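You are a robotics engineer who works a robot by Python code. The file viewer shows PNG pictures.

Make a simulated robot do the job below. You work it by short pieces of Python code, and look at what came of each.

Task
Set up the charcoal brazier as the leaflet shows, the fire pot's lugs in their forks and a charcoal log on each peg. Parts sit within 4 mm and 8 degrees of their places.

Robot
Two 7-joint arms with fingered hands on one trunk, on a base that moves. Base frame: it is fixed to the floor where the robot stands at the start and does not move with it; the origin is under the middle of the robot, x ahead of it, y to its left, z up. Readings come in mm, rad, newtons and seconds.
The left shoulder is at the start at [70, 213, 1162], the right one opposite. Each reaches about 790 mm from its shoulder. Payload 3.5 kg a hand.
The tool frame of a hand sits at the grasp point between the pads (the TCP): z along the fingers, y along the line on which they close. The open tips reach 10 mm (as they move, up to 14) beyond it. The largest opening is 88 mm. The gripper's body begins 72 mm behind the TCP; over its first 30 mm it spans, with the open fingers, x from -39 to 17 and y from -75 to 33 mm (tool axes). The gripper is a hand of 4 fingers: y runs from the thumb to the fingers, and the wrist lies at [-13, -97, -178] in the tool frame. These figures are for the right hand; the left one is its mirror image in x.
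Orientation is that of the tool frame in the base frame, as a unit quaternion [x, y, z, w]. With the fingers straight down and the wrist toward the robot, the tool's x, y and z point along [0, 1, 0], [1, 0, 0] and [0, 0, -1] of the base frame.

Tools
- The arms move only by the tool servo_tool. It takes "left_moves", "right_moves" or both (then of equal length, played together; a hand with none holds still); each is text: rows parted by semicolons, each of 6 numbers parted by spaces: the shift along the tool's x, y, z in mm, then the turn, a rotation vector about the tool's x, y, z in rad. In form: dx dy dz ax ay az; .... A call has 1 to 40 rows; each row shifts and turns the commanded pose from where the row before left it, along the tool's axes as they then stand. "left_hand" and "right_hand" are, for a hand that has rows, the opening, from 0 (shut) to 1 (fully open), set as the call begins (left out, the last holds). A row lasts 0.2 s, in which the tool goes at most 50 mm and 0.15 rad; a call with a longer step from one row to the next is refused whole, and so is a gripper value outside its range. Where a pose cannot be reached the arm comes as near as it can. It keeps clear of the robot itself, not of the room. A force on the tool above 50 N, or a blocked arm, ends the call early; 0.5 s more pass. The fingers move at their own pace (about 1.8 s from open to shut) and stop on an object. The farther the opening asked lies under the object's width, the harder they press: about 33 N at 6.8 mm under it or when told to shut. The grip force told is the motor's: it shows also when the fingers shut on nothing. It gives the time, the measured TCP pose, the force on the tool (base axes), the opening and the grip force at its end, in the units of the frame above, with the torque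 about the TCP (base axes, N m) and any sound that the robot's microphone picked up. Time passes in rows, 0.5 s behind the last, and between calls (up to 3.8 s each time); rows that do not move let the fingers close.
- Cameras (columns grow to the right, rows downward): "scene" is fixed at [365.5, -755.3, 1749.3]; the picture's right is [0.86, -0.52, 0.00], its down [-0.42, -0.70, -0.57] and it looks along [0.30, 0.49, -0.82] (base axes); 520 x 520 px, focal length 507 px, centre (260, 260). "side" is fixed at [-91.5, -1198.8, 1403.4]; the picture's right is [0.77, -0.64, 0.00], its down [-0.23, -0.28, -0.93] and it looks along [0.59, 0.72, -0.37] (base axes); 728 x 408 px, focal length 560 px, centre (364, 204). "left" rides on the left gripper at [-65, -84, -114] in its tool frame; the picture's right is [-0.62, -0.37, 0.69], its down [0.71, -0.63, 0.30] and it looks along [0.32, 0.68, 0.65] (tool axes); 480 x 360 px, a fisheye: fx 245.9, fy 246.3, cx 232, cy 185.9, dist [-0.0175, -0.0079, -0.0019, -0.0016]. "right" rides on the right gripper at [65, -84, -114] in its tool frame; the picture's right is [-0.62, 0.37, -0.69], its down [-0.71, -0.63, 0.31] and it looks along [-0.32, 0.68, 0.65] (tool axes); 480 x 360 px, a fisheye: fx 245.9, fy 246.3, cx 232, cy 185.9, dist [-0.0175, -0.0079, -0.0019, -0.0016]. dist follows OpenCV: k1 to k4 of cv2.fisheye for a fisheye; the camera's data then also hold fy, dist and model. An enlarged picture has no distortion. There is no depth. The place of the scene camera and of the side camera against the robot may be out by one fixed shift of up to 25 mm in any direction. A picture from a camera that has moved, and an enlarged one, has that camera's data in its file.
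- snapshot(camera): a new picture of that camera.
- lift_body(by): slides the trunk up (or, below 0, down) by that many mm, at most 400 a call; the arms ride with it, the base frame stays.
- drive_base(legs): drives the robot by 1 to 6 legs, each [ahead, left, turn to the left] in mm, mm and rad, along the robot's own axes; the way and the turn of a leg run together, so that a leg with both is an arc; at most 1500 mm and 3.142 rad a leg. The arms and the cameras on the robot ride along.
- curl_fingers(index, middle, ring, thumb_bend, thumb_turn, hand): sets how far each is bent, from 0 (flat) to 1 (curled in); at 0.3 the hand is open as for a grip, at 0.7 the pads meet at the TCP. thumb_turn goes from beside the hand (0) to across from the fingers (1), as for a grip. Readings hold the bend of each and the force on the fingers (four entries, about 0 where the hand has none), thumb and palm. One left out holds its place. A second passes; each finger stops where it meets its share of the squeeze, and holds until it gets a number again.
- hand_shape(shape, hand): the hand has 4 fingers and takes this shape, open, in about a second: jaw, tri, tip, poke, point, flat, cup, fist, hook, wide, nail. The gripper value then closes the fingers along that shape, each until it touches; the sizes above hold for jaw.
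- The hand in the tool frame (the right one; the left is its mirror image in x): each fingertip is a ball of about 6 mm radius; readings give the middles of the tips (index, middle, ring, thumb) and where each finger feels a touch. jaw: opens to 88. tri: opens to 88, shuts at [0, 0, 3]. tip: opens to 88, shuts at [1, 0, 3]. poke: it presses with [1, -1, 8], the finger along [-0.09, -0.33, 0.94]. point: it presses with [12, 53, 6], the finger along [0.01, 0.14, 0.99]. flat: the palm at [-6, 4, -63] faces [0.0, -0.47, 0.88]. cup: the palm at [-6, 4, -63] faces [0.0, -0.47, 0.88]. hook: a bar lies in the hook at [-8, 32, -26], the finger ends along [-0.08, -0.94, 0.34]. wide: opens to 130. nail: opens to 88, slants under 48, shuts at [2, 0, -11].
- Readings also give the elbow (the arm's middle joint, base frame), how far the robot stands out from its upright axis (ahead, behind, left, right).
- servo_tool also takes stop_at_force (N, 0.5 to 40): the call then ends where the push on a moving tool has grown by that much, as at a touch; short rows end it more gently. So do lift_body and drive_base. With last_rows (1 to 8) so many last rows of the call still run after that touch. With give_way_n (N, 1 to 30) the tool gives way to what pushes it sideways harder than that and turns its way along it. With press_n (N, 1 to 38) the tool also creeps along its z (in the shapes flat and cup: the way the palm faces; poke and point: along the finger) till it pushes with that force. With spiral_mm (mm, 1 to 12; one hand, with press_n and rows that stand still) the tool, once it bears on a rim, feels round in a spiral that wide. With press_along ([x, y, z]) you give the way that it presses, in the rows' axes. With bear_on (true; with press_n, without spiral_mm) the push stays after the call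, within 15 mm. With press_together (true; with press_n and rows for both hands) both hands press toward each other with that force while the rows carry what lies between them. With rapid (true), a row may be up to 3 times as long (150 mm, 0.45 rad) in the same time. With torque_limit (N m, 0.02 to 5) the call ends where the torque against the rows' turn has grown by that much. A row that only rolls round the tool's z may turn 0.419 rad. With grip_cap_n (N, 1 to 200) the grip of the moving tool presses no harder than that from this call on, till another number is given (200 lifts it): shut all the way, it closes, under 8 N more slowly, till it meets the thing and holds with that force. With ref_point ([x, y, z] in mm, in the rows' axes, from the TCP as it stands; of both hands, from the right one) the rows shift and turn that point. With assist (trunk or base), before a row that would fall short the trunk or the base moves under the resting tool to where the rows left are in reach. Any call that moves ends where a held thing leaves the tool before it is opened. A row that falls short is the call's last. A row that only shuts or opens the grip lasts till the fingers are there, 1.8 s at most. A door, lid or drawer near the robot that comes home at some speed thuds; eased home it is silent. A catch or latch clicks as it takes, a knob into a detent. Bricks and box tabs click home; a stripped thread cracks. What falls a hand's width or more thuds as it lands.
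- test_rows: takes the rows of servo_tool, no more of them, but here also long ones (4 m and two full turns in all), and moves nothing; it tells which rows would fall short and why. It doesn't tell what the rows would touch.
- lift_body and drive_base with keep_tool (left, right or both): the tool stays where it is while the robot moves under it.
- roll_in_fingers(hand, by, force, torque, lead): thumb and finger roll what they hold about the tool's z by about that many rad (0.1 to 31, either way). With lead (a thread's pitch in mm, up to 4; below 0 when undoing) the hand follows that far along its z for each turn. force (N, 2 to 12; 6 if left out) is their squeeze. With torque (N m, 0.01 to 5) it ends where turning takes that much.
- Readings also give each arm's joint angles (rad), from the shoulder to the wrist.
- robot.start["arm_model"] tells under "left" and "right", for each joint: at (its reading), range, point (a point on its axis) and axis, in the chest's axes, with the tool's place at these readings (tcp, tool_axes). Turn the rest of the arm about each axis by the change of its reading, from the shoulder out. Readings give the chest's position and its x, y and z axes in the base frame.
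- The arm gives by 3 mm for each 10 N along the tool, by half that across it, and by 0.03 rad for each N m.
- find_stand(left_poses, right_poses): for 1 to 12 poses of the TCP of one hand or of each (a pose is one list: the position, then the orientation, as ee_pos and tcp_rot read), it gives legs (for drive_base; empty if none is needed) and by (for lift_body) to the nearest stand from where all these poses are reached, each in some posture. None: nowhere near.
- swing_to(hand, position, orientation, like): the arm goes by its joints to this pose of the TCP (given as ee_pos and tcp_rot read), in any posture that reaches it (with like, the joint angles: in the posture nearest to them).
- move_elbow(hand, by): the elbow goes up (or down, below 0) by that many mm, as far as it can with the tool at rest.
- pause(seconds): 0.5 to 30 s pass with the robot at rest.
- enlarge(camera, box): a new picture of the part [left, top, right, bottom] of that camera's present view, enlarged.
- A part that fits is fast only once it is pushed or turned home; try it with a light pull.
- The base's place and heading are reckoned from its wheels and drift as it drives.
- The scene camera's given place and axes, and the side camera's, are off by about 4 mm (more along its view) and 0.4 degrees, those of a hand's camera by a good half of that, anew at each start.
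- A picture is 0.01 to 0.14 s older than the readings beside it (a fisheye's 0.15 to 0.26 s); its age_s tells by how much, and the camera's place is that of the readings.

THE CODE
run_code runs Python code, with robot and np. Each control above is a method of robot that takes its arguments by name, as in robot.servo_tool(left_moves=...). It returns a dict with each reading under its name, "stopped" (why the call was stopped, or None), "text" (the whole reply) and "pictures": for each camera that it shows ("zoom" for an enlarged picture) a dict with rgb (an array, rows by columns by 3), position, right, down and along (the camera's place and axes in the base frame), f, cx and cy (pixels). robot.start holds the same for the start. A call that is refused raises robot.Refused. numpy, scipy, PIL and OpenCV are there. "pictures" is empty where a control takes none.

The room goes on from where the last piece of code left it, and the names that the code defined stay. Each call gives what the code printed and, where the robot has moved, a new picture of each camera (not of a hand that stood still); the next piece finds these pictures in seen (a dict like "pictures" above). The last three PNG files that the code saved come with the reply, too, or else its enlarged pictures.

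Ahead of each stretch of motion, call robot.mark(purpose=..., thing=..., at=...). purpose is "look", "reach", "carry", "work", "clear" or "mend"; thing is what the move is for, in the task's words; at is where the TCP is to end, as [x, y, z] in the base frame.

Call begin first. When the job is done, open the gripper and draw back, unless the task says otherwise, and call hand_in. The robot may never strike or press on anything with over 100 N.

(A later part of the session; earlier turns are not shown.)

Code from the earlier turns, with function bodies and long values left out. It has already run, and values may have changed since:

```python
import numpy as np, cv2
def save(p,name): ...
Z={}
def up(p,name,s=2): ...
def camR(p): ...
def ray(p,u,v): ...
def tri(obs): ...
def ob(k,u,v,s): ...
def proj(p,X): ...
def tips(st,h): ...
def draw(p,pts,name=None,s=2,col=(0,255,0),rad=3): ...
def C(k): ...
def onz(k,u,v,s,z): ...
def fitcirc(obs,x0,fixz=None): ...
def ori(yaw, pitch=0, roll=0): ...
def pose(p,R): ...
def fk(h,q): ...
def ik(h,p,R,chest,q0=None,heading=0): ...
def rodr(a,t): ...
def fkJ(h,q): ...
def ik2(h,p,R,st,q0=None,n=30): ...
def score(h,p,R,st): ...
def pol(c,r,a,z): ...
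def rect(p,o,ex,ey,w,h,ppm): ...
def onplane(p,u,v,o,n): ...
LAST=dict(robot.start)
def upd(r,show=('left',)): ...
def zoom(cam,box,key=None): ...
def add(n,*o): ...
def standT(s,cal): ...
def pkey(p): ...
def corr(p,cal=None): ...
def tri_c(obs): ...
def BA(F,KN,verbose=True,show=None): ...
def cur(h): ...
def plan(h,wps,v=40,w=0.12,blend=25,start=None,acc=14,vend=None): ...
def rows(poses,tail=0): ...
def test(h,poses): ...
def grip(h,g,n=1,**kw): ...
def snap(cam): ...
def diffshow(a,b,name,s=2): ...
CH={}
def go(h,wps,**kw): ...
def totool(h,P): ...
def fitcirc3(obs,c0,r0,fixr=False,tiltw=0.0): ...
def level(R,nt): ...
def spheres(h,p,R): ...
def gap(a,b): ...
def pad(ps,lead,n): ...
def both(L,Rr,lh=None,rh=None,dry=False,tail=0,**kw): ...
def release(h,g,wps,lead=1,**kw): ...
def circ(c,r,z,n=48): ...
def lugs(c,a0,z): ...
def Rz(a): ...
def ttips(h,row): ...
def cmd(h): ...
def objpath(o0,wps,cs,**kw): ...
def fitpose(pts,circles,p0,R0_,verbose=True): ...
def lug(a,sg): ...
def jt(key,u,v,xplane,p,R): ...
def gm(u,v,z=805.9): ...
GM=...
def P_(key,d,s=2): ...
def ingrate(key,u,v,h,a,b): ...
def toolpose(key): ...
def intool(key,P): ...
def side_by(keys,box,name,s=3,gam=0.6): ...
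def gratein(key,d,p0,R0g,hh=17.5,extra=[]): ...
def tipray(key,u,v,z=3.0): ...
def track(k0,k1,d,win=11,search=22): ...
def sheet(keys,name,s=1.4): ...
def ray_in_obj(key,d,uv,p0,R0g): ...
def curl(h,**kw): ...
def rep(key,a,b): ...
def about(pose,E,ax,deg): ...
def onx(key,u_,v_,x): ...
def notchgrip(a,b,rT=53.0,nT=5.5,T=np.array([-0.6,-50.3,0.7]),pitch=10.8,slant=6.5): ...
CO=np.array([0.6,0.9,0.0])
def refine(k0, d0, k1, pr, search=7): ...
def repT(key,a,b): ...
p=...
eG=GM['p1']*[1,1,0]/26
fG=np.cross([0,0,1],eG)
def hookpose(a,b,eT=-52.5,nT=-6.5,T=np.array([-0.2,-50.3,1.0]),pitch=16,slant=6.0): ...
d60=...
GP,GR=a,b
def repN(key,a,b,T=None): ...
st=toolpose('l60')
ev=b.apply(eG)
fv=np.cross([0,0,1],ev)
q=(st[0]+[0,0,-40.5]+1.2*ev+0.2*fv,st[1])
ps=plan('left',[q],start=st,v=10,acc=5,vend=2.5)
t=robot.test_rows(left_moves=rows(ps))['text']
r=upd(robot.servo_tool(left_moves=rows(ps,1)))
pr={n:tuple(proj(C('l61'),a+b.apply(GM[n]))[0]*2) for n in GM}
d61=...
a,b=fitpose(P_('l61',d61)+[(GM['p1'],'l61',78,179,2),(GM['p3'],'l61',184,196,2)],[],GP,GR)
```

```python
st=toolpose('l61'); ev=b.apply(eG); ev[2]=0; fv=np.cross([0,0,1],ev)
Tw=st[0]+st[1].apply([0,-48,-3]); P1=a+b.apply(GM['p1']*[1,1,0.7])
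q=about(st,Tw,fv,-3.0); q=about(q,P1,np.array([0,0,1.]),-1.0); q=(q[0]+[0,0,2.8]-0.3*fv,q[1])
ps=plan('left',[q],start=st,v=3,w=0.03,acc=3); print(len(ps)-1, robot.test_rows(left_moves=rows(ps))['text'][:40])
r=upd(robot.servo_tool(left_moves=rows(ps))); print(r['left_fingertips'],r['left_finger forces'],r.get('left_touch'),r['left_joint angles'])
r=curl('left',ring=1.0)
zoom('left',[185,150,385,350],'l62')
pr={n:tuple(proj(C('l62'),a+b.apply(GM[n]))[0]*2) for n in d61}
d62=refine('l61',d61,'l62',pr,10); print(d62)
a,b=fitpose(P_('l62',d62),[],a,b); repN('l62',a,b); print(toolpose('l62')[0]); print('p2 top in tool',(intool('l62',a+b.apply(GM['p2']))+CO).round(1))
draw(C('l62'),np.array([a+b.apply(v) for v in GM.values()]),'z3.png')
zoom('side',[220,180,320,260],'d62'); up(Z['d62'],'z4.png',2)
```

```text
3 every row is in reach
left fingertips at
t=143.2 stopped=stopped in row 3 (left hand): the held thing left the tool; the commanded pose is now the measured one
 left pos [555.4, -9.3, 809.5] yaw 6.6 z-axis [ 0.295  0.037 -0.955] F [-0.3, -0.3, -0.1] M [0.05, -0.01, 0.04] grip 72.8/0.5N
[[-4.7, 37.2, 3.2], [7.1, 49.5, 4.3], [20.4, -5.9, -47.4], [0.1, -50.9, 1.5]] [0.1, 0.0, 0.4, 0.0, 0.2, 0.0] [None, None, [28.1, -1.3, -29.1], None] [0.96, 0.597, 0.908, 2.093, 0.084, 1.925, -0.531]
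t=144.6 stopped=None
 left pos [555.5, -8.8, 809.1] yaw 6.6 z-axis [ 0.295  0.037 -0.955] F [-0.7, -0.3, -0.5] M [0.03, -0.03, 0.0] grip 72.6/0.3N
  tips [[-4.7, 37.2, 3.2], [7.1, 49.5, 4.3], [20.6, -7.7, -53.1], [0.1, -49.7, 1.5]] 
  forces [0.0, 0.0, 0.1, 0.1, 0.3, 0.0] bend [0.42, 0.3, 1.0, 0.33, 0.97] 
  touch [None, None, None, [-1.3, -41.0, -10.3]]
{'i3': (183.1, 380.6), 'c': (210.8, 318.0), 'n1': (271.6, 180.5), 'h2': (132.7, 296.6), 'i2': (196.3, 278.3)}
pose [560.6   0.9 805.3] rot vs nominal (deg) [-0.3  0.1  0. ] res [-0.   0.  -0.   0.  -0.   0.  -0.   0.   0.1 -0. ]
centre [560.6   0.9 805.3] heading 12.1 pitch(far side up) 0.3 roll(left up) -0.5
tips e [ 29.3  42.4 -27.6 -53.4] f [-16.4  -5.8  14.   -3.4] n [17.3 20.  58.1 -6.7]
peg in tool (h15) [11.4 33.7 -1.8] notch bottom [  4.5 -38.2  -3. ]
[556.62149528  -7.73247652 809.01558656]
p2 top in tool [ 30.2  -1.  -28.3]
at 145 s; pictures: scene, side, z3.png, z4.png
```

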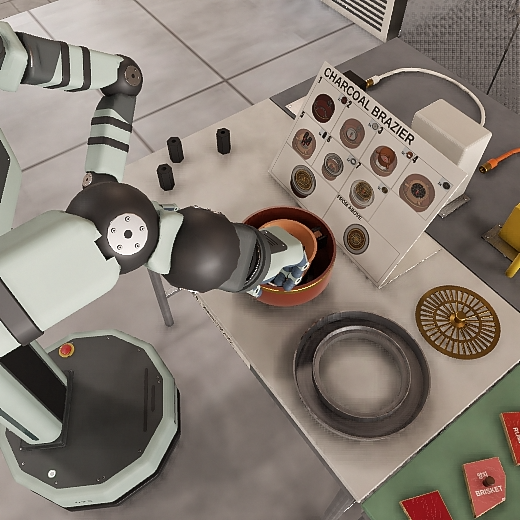

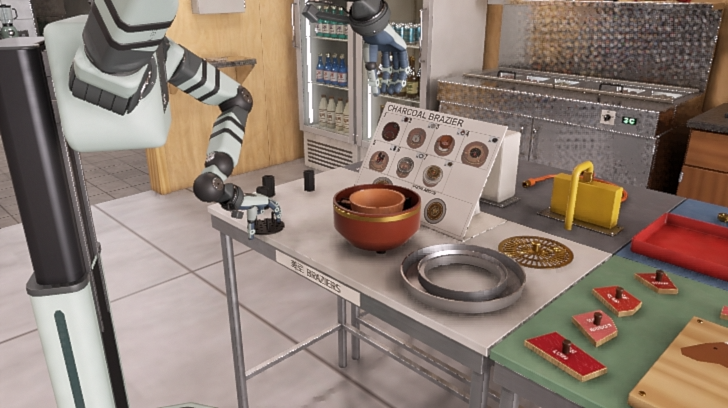

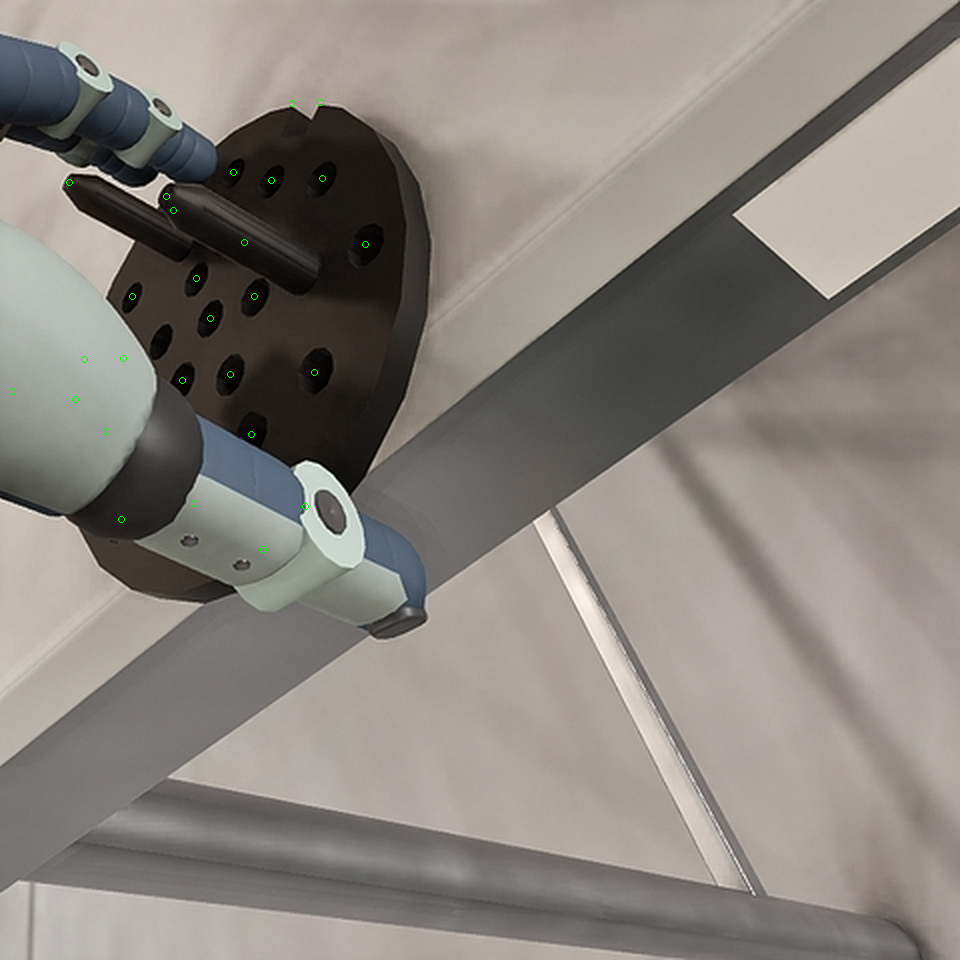

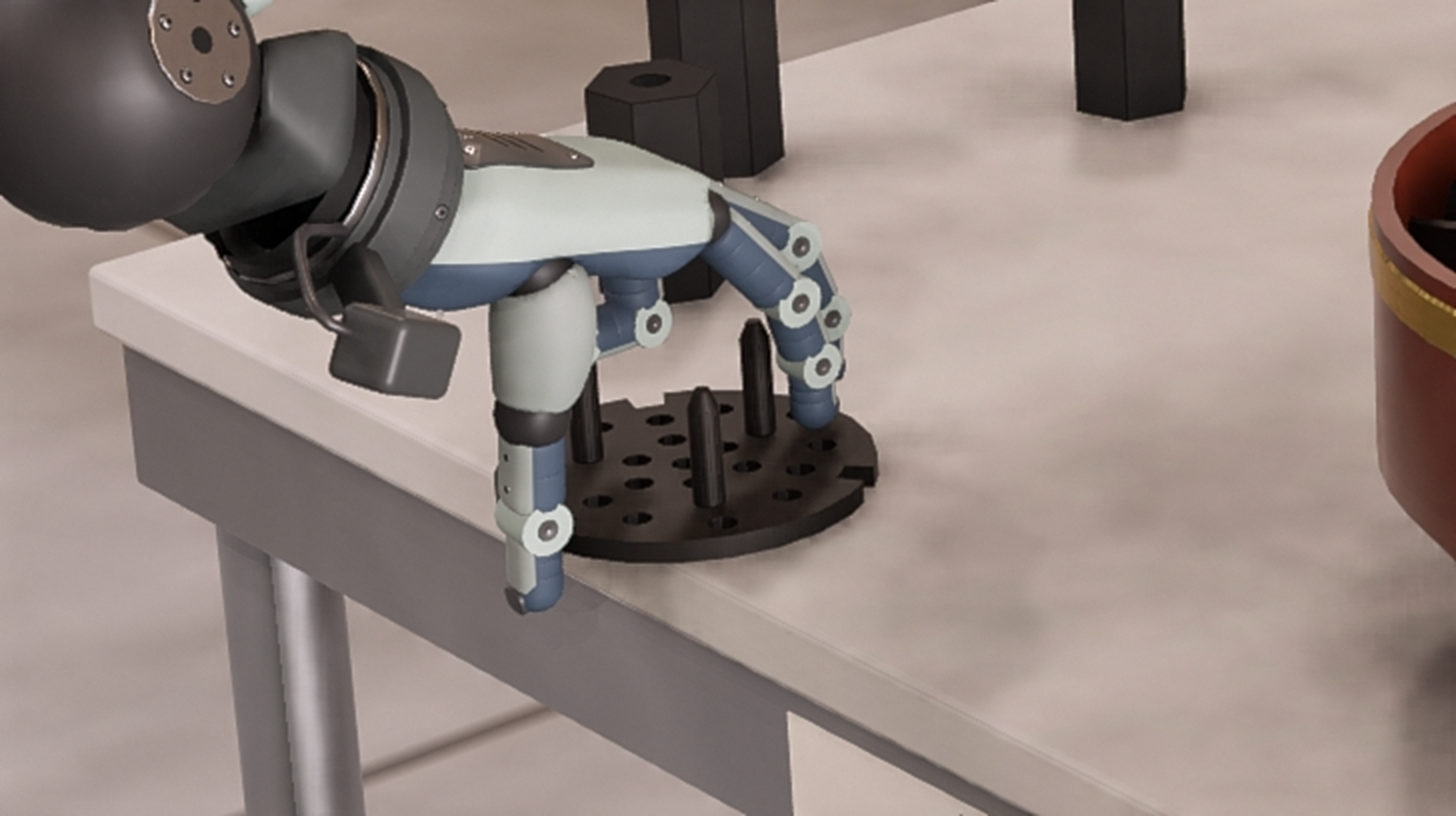

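```python
d62.update(h7=(366,245),h6=(316,371),i4=(231,374),i5=(255,297),h8=(323,179))
a,b=fitpose(P_('l62',d62)+[(GM['p1'],'l62',69,183,2),(GM['p3'],'l62',167,197,2)],[],a,b); repN('l62',a,b)
st=toolpose('l62'); ev=b.apply(eG); ev[2]=0; fv=np.cross([0,0,1],ev)
P1=a+b.apply(GM['p1']*[1,1,0.7]); xp=(intool('l62',P1)+CO)[0]; xn=(intool('l62',a+b.apply(-43.3*eG+[0,0,-3]))+CO)[0]; print(xp,xn)
Tw=st[0]+st[1].apply([0,-48,-3])
q=about(st,Tw,fv,-1.3); q=about(q,P1,np.array([0,0,1.]),-np.degrees(((xn-0.3)-(xp-8.6))/70)); q=(q[0]+[0,0,2.8]+(xp-8.6)*fv,q[1])
ps=[st,(st[0]+[0,0,2.2]+0.3*(q[0]-st[0]),st[1]),q]
r=upd(robot.servo_tool(left_moves=rows(ps,1))); print(r['left_fingertips'],r['left_finger forces'],r.get('left_touch'),r['left_joint angles'])
zoom('left',[185,150,385,350],'l63')
pr={n:tuple(proj(C('l63'),a+b.apply(GM[n]))[0]*2) for n in d62}
d63=refine('l62',d62,'l63',pr,10); print(d63)
a,b=fitpose(P_('l63',d63),[],a,b); repN('l63',a,b); print(toolpose('l63')[0]); print('p2 top in tool',(intool('l63',a+b.apply(GM['p2']))+CO).round(1))
draw(C('l63'),np.array([a+b.apply(v) for v in GM.values()]),'z5.png')
```

```text
pose [560.7   1.  805.2] rot vs nominal (deg) [ 0.1 -0.2  0.1] res [ 0.   0.   0.   0.  -0.1  0.  -0.1  0.   0.1 -0.  -0.1 -0.1 -0.1  0.2  0.   0.1  0.  -0.  -0.1 -0.1  0.1 -0.1  0.1 -0.1]
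centre [560.7   1.  805.2] heading 12.2 pitch(far side up) 0.5 roll(left up) -0.4
tips e [ 29.2  42.3 -27.5 -53.5] f [-16.5  -5.9  14.   -3.4] n [17.3 20.  58.3 -6.4]
peg in tool (h15) [11.4 33.8 -1.8] notch bottom [  4.5 -38.1  -2.7]
11.496248989286226 4.560535573842292
t=145.3 stopped=None
 left pos [554.6, -6.0, 812.4] yaw 5.6 z-axis [ 0.315  0.029 -0.949] F [-0.4, -0.5, 0.0] M [0.0, 0.02, -0.03] grip 72.6/0.1N
[[-4.7, 37.2, 3.2], [7.1, 49.5, 4.3], [20.6, -7.7, -53.1], [0.1, -49.7, 1.5]] [0.0, 0.0, 0.1, 0.0, 0.2, 0.0] None [0.984, 0.59, 0.867, 2.108, 0.106, 1.941, -0.487]
{'i3': (207.4, 381.1), 'c': (235.5, 316.7), 'n1': (294.9, 179.9), 'h2': (153.9, 297.7), 'i2': (218.9, 278.6), 'h7': (393.8, 241.9), 'h6': (345.5, 367.3), 'i4': (257.2, 372.5), 'i5': (280.5, 294.9), 'h8': (347.2, 178.0)}
pose [559.5   1.3 806.4] rot vs nominal (deg) [ 0.  -0.3 -0.6] res [ 0.1 -0.3 -0.1  0.1 -0.   0.1 -0.2  0.1  0.2 -0.1 -0.  -0.1 -0.1  0.2  0.   0.   0.   0.1  0.  -0.2]
centre [559.5   1.3 806.4] heading 11.6 pitch(far side up) 0.7 roll(left up) -0.5
tips e [ 29.7  42.9 -27.3 -52.6] f [-13.8  -3.4  17.4   0. ] n [21.4 24.2 61.5 -3.5]
peg in tool (h15) [ 8.6 32.2  1.9] notch bottom [  1.1 -39.5   0.1]
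[555.31265     -4.32776453 813.80937685]
p2 top in tool [ 27.   -2.4 -25.1]
at 145 s; pictures: scene, left, side, z5.png
```

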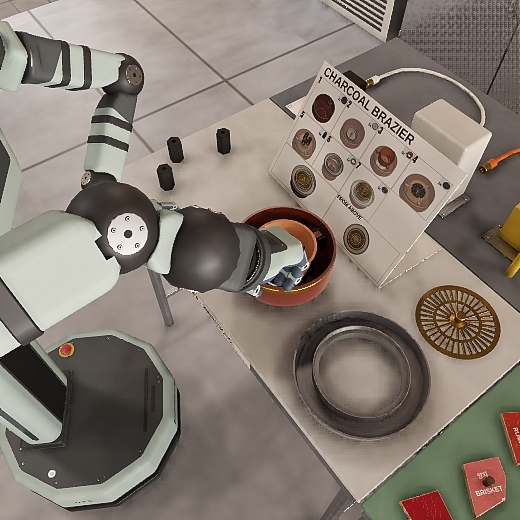

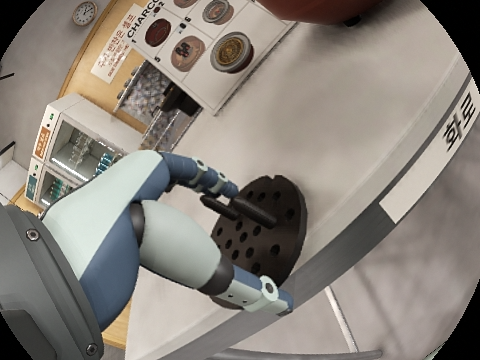

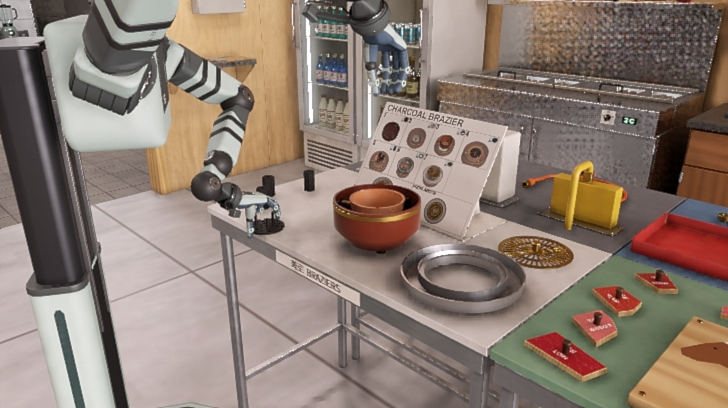

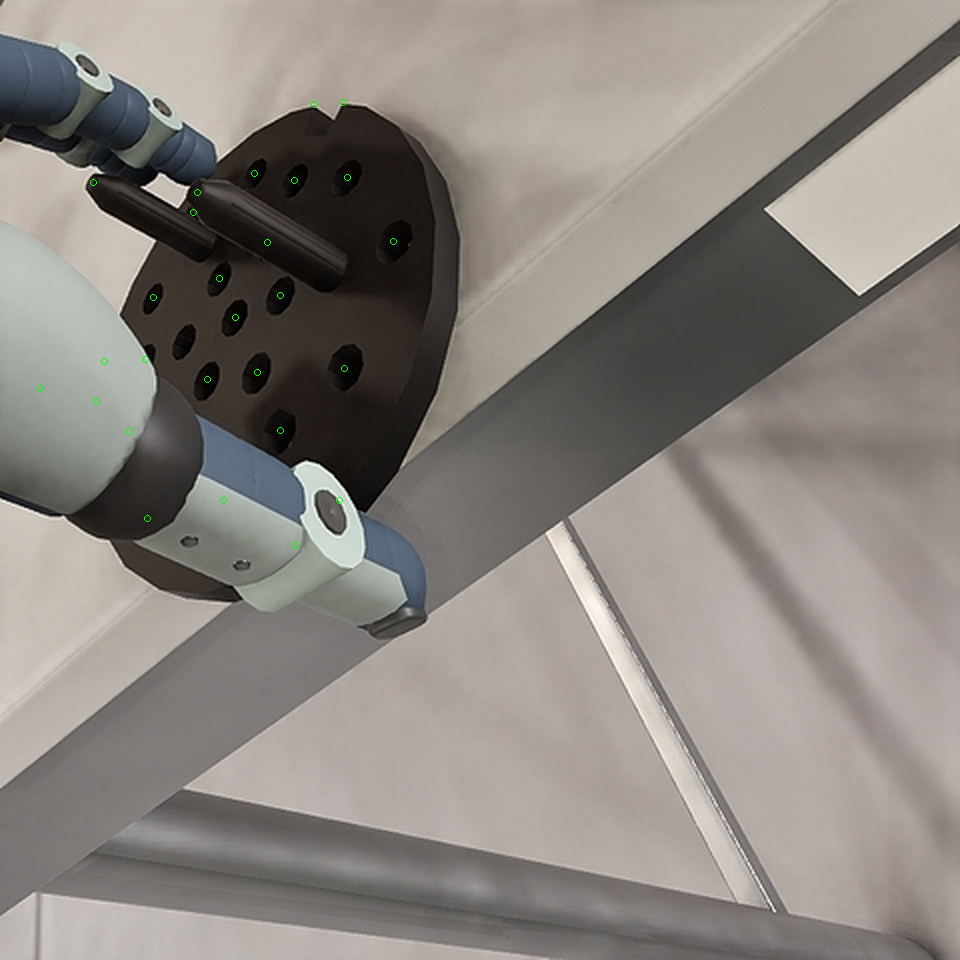

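```python
import inspect, time
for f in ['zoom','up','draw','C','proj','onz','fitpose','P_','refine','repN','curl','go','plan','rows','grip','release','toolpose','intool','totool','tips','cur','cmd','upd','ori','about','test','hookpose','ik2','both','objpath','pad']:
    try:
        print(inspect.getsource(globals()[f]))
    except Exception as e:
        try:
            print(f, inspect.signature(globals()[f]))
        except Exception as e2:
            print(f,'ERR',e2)
print(GM)
print(d63)
```

```text
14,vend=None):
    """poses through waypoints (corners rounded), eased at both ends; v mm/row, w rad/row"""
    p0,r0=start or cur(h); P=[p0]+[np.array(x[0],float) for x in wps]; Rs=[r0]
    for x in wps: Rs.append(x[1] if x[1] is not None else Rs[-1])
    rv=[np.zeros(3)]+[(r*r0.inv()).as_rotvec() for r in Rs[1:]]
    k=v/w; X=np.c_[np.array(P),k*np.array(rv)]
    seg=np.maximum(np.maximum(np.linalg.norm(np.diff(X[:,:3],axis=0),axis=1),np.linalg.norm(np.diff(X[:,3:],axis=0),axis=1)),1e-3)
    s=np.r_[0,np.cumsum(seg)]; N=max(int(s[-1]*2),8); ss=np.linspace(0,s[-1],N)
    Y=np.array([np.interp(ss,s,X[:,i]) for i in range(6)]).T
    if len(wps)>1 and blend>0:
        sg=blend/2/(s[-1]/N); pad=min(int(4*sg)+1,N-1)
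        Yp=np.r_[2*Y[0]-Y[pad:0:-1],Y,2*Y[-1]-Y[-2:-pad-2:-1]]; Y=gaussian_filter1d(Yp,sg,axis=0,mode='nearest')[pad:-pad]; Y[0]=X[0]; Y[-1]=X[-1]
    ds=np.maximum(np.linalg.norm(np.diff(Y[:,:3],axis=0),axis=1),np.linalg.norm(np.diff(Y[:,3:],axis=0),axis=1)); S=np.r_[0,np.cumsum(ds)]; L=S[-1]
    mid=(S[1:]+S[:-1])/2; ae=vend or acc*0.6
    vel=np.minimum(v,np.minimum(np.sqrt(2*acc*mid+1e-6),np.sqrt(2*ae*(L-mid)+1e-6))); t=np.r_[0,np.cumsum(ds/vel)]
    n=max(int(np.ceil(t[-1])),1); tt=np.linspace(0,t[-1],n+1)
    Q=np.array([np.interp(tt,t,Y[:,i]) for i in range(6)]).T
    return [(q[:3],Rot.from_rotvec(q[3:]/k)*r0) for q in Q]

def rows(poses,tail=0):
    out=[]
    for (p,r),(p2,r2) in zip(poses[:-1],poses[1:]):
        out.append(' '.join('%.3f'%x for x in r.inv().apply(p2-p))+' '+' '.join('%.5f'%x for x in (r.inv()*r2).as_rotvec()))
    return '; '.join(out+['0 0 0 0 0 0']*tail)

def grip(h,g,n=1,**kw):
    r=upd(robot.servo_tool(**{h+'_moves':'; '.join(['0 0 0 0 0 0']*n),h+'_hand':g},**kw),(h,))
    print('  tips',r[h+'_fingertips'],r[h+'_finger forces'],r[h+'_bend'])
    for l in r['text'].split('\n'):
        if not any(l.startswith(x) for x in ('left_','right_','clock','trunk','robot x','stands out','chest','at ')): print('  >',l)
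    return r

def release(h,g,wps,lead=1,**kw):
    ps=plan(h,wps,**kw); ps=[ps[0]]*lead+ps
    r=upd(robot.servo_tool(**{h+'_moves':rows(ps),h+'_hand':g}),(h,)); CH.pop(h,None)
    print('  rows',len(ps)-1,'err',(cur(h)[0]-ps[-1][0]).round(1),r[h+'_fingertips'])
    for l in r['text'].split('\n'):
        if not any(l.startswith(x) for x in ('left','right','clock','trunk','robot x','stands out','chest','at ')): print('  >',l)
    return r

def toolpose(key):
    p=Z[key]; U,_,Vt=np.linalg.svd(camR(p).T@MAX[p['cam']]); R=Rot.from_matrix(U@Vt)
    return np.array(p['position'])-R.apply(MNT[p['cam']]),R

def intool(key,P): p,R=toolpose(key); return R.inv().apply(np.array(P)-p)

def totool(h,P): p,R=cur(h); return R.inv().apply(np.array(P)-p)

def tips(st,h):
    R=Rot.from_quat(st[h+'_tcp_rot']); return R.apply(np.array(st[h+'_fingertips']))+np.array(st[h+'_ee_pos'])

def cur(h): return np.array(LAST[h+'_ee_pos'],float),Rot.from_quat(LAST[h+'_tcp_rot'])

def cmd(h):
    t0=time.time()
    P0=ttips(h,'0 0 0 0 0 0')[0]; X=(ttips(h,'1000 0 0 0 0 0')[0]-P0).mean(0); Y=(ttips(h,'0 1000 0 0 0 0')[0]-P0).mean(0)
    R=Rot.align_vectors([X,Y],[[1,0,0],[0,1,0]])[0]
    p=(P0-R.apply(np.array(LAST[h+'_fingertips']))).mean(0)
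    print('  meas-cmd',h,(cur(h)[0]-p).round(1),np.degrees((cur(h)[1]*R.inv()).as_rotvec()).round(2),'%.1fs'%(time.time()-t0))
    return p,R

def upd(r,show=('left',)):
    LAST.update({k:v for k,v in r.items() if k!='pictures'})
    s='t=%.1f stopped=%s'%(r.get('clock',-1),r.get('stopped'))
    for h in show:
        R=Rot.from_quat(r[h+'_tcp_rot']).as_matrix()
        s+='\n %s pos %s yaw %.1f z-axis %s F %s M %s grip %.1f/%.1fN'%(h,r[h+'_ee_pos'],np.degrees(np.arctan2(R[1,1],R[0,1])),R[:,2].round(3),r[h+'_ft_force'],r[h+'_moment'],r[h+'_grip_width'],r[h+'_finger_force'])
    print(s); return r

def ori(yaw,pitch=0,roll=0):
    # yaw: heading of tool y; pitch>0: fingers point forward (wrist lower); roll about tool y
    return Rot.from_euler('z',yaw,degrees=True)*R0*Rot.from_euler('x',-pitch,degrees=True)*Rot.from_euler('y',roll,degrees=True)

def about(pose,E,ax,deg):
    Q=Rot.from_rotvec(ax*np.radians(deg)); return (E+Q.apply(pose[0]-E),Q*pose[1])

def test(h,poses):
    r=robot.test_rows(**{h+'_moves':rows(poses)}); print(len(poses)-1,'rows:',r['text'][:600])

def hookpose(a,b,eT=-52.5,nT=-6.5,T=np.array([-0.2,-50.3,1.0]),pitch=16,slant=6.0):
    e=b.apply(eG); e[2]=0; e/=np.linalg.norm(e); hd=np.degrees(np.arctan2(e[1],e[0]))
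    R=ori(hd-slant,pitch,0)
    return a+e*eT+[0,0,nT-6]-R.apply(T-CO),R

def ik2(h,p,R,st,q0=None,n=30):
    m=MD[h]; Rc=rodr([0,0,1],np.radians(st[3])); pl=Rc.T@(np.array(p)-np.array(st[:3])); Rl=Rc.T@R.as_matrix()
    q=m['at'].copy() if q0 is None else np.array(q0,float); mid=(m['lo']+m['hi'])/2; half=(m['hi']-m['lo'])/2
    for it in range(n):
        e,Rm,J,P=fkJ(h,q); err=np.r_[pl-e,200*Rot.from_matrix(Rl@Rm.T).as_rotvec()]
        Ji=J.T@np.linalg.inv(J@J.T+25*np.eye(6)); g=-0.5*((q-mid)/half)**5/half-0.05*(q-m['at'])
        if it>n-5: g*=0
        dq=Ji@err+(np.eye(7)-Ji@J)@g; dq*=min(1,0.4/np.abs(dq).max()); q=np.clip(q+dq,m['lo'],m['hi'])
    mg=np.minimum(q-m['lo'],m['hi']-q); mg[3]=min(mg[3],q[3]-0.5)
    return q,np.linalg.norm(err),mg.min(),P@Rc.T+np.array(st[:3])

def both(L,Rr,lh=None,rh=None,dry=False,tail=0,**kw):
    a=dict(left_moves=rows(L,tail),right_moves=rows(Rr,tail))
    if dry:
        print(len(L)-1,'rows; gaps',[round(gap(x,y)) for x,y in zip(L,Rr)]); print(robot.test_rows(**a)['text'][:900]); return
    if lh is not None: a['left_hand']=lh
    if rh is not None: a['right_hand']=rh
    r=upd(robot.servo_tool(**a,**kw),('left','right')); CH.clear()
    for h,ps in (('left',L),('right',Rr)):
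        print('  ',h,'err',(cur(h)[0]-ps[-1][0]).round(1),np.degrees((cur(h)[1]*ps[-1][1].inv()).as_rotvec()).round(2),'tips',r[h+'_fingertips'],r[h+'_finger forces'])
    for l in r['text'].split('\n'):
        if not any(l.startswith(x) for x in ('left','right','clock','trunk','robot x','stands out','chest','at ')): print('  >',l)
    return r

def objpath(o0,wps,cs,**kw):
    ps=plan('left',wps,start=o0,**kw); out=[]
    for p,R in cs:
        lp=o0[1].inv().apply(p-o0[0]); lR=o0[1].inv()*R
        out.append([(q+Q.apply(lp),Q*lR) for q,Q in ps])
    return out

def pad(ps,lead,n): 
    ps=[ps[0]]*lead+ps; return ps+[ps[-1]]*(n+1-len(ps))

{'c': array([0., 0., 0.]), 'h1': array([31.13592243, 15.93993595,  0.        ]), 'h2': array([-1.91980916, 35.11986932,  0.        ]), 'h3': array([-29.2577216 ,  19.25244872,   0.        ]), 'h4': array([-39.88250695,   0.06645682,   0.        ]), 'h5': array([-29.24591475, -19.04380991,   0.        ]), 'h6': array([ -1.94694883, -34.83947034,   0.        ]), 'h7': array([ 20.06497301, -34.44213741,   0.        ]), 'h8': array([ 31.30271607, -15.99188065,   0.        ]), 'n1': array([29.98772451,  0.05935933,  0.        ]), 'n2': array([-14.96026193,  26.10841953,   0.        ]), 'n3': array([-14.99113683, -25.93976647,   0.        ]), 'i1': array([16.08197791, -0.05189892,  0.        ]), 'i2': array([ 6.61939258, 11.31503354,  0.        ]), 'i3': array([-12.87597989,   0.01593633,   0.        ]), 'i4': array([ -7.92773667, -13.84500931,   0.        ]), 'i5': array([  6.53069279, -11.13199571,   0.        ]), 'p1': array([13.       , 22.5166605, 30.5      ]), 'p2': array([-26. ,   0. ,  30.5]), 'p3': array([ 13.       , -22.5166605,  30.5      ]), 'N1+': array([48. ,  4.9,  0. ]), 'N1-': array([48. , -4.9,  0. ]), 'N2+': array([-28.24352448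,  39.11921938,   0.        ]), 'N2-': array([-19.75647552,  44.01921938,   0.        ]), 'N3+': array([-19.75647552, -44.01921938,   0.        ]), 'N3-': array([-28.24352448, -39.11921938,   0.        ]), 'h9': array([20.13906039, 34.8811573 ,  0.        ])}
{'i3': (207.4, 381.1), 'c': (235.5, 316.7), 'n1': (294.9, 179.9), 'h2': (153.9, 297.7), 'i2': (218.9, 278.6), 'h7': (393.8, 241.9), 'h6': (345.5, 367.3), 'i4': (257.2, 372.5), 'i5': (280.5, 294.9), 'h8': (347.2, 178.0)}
at 145 s; pictures: none, as the robot has not moved
```

```python
p=zoom('left',[185,150,385,350],'l70'); up(p,'l70a',2)
s=robot.snapshot(camera='side'); 
p=zoom('side',[330,150,450,250],'s70'); up(p,'s70a',2)
p=zoom('scene',[0,60,260,320],'c70'); up(p,'c70a',2)
print(LAST['left_ee_pos'],LAST['left_fingertips'],LAST['left_bend'])
```

```text
Traceback (most recent call last):
  File "code129", line 1, in <module>
    p=zoom('left',[185,150,385,350],'l70'); up(p,'l70a',2)
                                            ~~^^^^^^^^^^^^
  File "code2", line 6, in up
    im=Image.fromarray(p['rgb']); im=im.resize((int(im.width*s),int(im.height*s)),Image.LANCZOS); im.save(name)
                                                                                                  ~~~~~~~^^^^^^
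ValueError: unknown file extension:
at 145 s; pictures: 364_zoom.png
```

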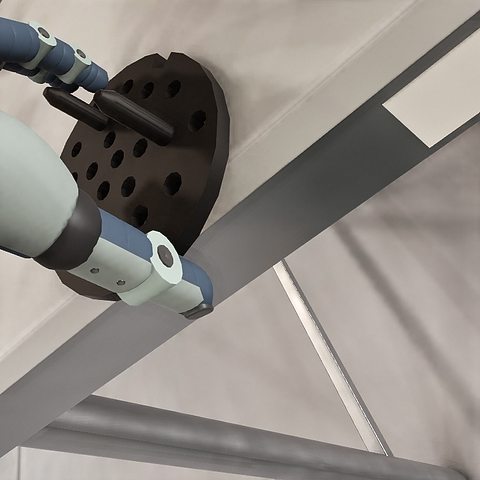

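```python
up(Z['l70'],'l70a.png',2)
s=robot.snapshot(camera='side')['pictures']['side']; up(s,'s70full.png',1.5)
s=robot.snapshot(camera='scene')['pictures']['scene']; up(s,'c70full.png',1.5)
print(LAST['left_ee_pos'],LAST['left_fingertips'],LAST['left_bend'])
repN('l70',a,b)
```

```text
[554.6, -6.0, 812.4] [[-4.7, 37.2, 3.2], [7.1, 49.5, 4.3], [20.6, -7.7, -53.1], [0.1, -49.7, 1.5]] [0.42, 0.3, 1.0, 0.33, 0.97]
centre [559.5   1.3 806.4] heading 11.6 pitch(far side up) 0.7 roll(left up) -0.5
tips e [ 29.7  42.9 -27.3 -52.6] f [-13.8  -3.4  17.4   0. ] n [21.4 24.2 61.5 -3.5]
peg in tool (h15) [ 8.6 32.2  1.9] notch bottom [  1.1 -39.5   0.1]
at 145 s; pictures: l70a.png, s70full.png, c70full.png
```

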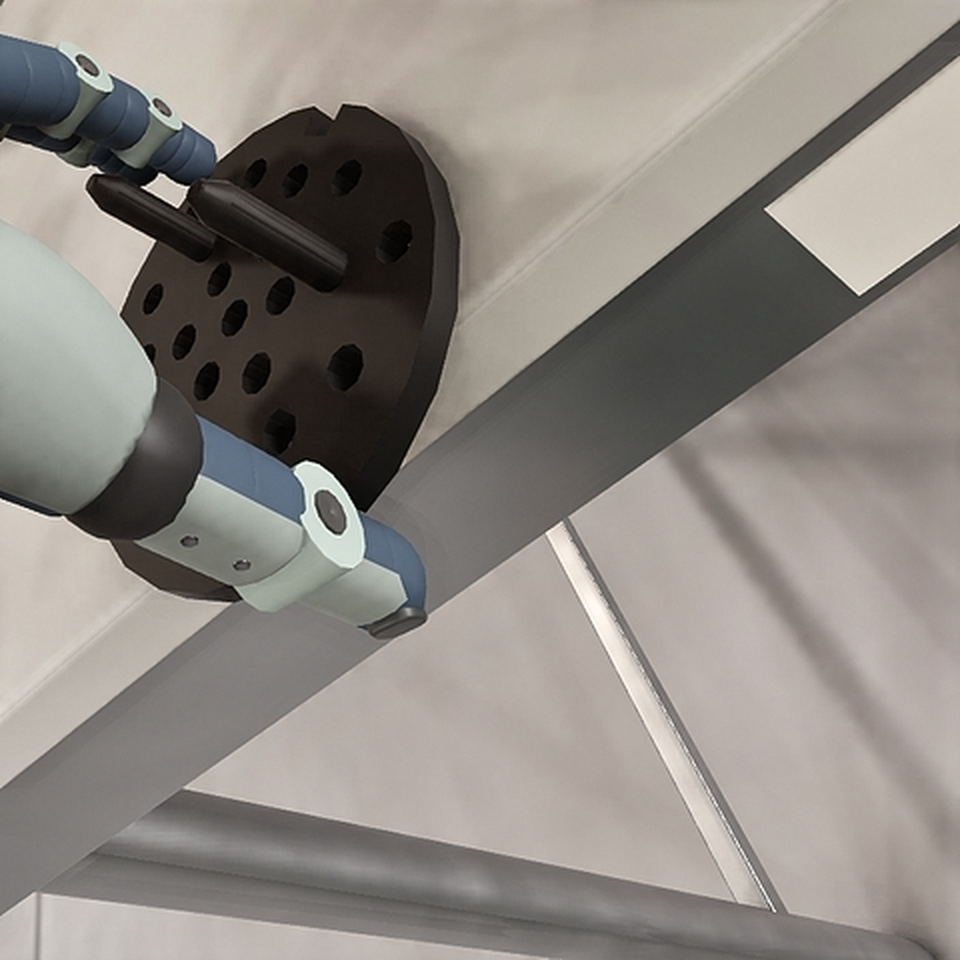

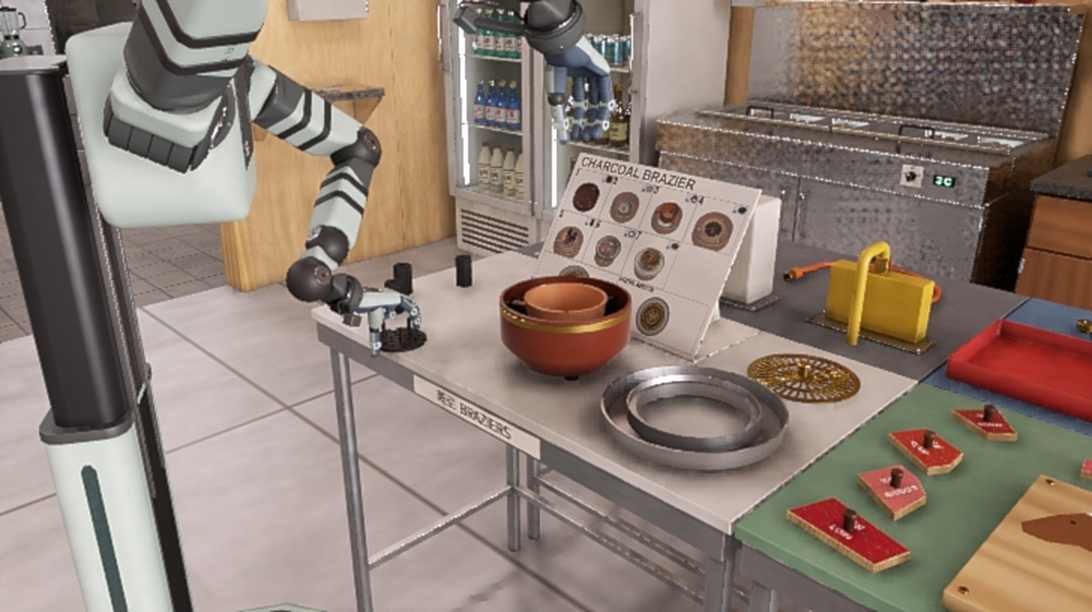

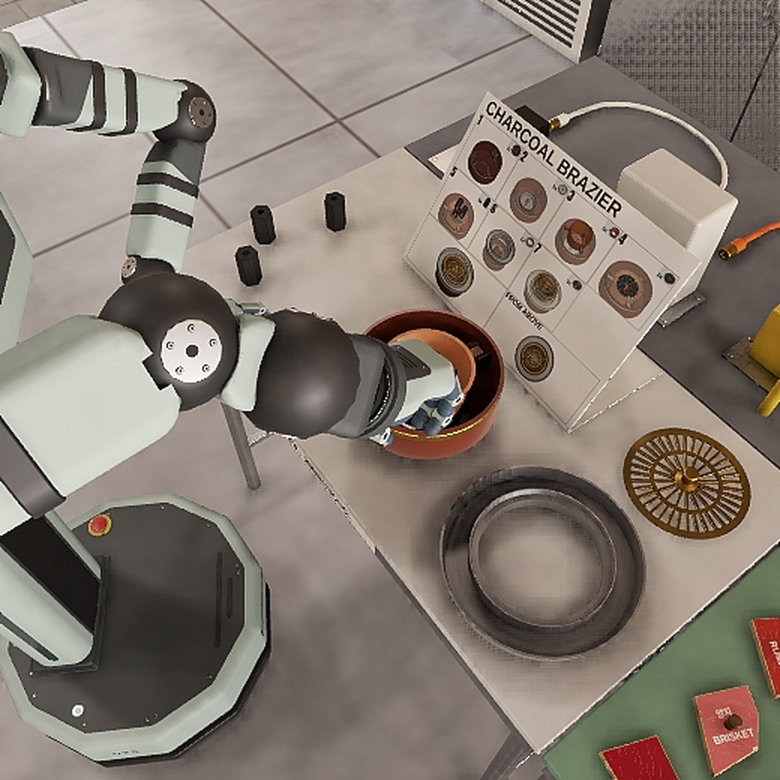

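```python
robot.mark(purpose='reach',thing='grate',at=[555,-5,813])
r=curl('left',middle=0.50,thumb_bend=0.37)
print(r['text'])
r=upd(robot.pause(seconds=0.6))
print(r['left_fingertips'],r['left_finger forces'],r['left_bend'],r.get('left_touch'))
p=zoom('left',[185,150,385,350],'l71'); up(p,'l71a.png',2)
d71=track('l63','l71',d63)
print(d71)
a1,b1=fitpose(P_('l71',d71),[],a,b); repN('l71',a1,b1)
```

```text
t=146.6 stopped=None
 left pos [554.2, -6.3, 811.7] yaw 5.6 z-axis [ 0.309  0.029 -0.951] F [-0.1, -0.5, 2.3] M [-0.06, 0.13, -0.03] grip 66.6/14.0N
  tips [[-4.7, 37.2, 3.2], [9.8, 36.1, 4.3], [20.6, -7.7, -53.1], [-1.5, -43.9, 2.7]] 
  forces [0.0, 11.4, 0.0, 0.0, 17.7, 0.0] bend [0.42, 0.43, 1.0, 0.35, 0.97] 
  touch [None, [9.8, 33.0, 3.4], None, [-2.0, -42.0, -1.6]]
clock: 146.6
left_ee_pos: [554.2, -6.3, 811.7]
left_tcp_rot: [0.663, 0.731, 0.116, 0.106]
left_ft_force: [-0.1, -0.5, 2.3]
left_mean force: [0.51, 0.01, 0.62]
left_moment: [-0.06, 0.13, -0.03]
left_grip_width: 66.6
left_finger_force: 14.0
left_shape: fingers
left_bend: [0.42, 0.43, 1.0, 0.35, 0.97]
left_finger forces: [0.0, 11.4, 0.0, 0.0, 17.7, 0.0]
left_fingertips: [[-4.7, 37.2, 3.2], [9.8, 36.1, 4.3], [20.6, -7.7, -53.1], [-1.5, -43.9, 2.7]]
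left_touch: [-, [9.8, 33.0, 3.4], -, [-2.0, -42.0, -1.6]]
left_joint angles: [0.984, 0.593, 0.871, 2.112, 0.105, 1.939, -0.492]
left_elbow: [592.3, 168.1, 1102.2]
right_ee_pos: [540.5, -470.4, 1224.8]
right_tcp_rot: [0.607, 0.794, 0.002, 0.001]
right_ft_force: [-0.1, 0.4, -0.2]
right_mean force: [-0.11, -0.07, -0.1]
right_moment: [-0.02, 0.04, -0.03]
right_grip_width: 17.4
right_finger_force: 0.0
right_shape: jaw
right_bend: [0.63, 0.62, 0.63, 0.62, 1.0]
right_finger forces: [0.0, 0.0, 0.1, 0.1, 0.0, 0.0]
right_fingertips: [[4.1, 13.8, 3.2], [-9.6, 14.7, 2.6], [-23.1, 14.8, -0.4], [0.7, -14.7, 1.3]]
right_joint angles: [2.665, 0.888, 0.744, 1.805, 0.801, -0.51, -1.213]
right_elbow: [167.9, -507.4, 1431.3]
trunk travel left (down, up): [-824.0, 16.0]
robot x, y, heading: [185.9, -43.7, -0.444]
stands out: [554.0, 265.0, 433.0, 509.0]
chest position: [191.4, -42.9, 1261.3]
chest axes: [[0.9044, -0.4266, -0.0024], [0.4266, 0.9044, 0.0007], [0.0019, -0.0016, 1.0]]
t=147.2 stopped=None
 left pos [554.2, -6.2, 811.8] yaw 5.5 z-axis [ 0.31   0.027 -0.95 ] F [0.2, -0.6, 1.1] M [-0.03, 0.14, -0.04] grip 66.6/15.1N
[[-4.7, 37.2, 3.2], [9.8, 36.1, 4.3], [20.6, -7.7, -53.1], [-1.5, -43.9, 2.7]] [0.0, 11.4, 0.1, 0.0, 18.1, 0.0] [0.42, 0.43, 1.0, 0.34, 0.97] [None, [10.7, 33.3, 3.7], None, [-1.7, -42.6, -0.7]]
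{'i3': (188.4, 355.4), 'c': (241.4, 326.6), 'n1': (297.1, 187.9), 'h2': (154.3, 312.1), 'i2': (222.6, 288.9), 'h7': (403.4, 243.2), 'h6': (360.4, 370.3), 'i4': (267.6, 381.3), 'i5': (288.5, 301.6), 'h8': (352.0, 183.0)}
pose [556.8   0.2 806.4] rot vs nominal (deg) [1.  0.6 2.8] res [ 5.   6.7 -0.2 -0.1  0.2  0.1 -0.4 -0.1  0.1 -0.1  0.1 -0.1 -0.3 -0.  -0.3 -0.3 -0.1  0.   0.2 -0.1]
centre [556.8   0.2 806.4] heading 14.4 pitch(far side up) 0.4 roll(left up) 0.6
tips e [ 31.3  32.8 -24.1 -44.6] f [-15.1  -0.6  19.7  -0.2] n [22.4 20.8 61.7 -2.3]
peg in tool (h15) [ 9.4 29.8  1.8] notch bottom [ -1.1 -41.7  -0. ]
at 147 s; pictures: scene, left, side, l71a.png
```

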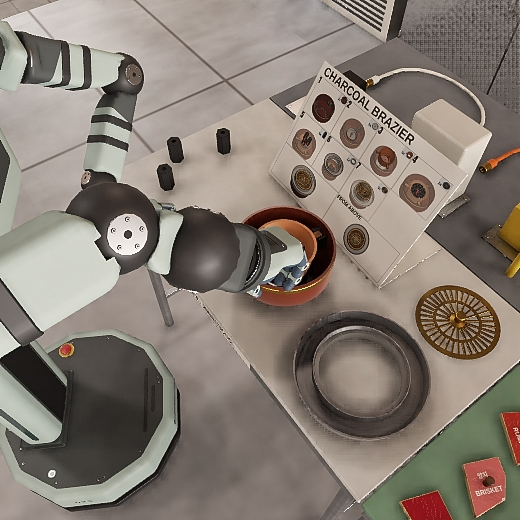

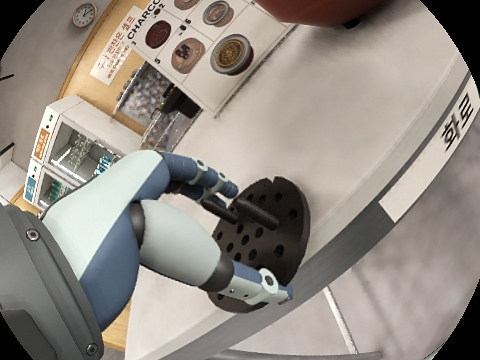

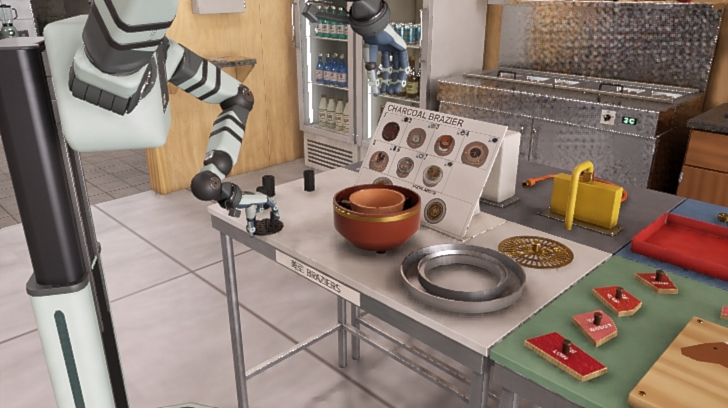

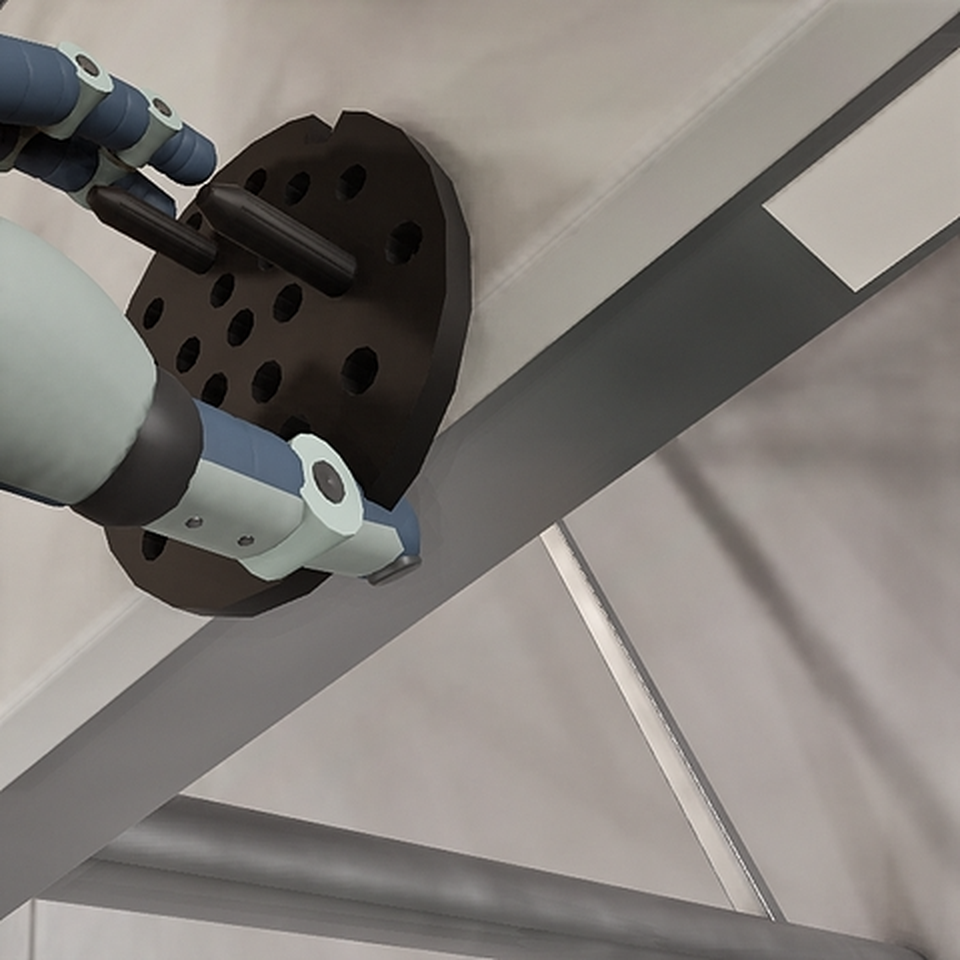

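```python
p0,r0=cur('left'); CH.pop('left',None)
wps=[(p0+[2.5,0,9],None),(p0+[8,-1,19],None),(p0+[28,-5,27],None)]
ps=plan('left',wps,v=9,blend=8,acc=4); test('left',ps)
robot.mark(purpose='carry',thing='grate',at=[float(x) for x in wps[-1][0].round()])
r=go('left',wps,v=9,blend=8,acc=4)
print(r['left_fingertips'],r['left_finger forces'],r['left_bend'],r.get('left_touch'),r['left_joint angles'])
p=zoom('left',[185,150,385,350],'l72'); up(p,'l72a.png',2)
d71.pop('i3',None)
d72=track('l71','l72',d71)
print(d72)
a2,b2=fitpose(P_('l72',d72),[],a1+[28,-5,27],b1); repN('l72',a2,b2)
```

```text
8 rows: every row is in reach
left fingertips at the last pose, as now bent (base frame): [[619.0, -12.0, 848.0], [617.0, 3.0, 847.0], [557.0, 8.0, 887.0], [543.0, -17.0, 822.0]]
t=149.2 stopped=None
 left pos [582.4, -10.7, 839.5] yaw 5.6 z-axis [ 0.316  0.028 -0.948] F [0.2, 0.2, -3.4] M [-0.05, -0.04, 0.0] grip 66.6/15.1N
  rows 8 err [0.2 0.5 0.7] [ 0.   -0.33  0.08]
  > left joints allow a turn about the tool's z of: [1.047, -0.175]
  vs chain [0.2 0.5 0.7] [ 0.   -0.33  0.08]
[[-4.7, 37.2, 3.2], [11.5, 35.6, 3.9], [20.6, -7.7, -53.1], [-1.5, -43.9, 2.7]] [0.0, 11.2, 0.1, 0.0, 19.1, 0.0] [0.42, 0.43, 1.0, 0.34, 0.97] [None, [9.9, 33.5, 3.3], None, [-1.7, -42.1, -0.1]] [1.047, 0.675, 0.932, 2.175, 0.089, 1.904, -0.606]
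{'c': (243.1, 328.3), 'n1': (298.6, 189.7), 'h2': (154.2, 313.7), 'i2': (223.4, 291.4), 'h7': (404.7, 242.8), 'h6': (363.0, 370.0), 'i4': (270.0, 383.1), 'i5': (290.6, 303.5), 'h8': (353.9, 185.3)}
pose [585.1  -4.3 831.8] rot vs nominal (deg) [-0.1 -0.8  0.7] res [-0.  -0.  -0.1  0.2 -0.   0.2  0.2 -0.2  0.2  0.1 -0.1  0.2 -0.  -0.3 -0.1  0.  -0.1 -0.2]
centre [585.1  -4.3 831.8] heading 15.1 pitch(far side up) 1.2 roll(left up) 0.3
tips e [ 31.   32.4 -23.6 -44.9] f [-15.7   0.5  19.3   0. ] n [22.9 21.6 63.  -0.9]
peg in tool (h15) [10.  29.5  2.4] notch bottom [ -1.3 -41.8   1.4]
at 149 s; pictures: scene, left, side, l72a.png
```

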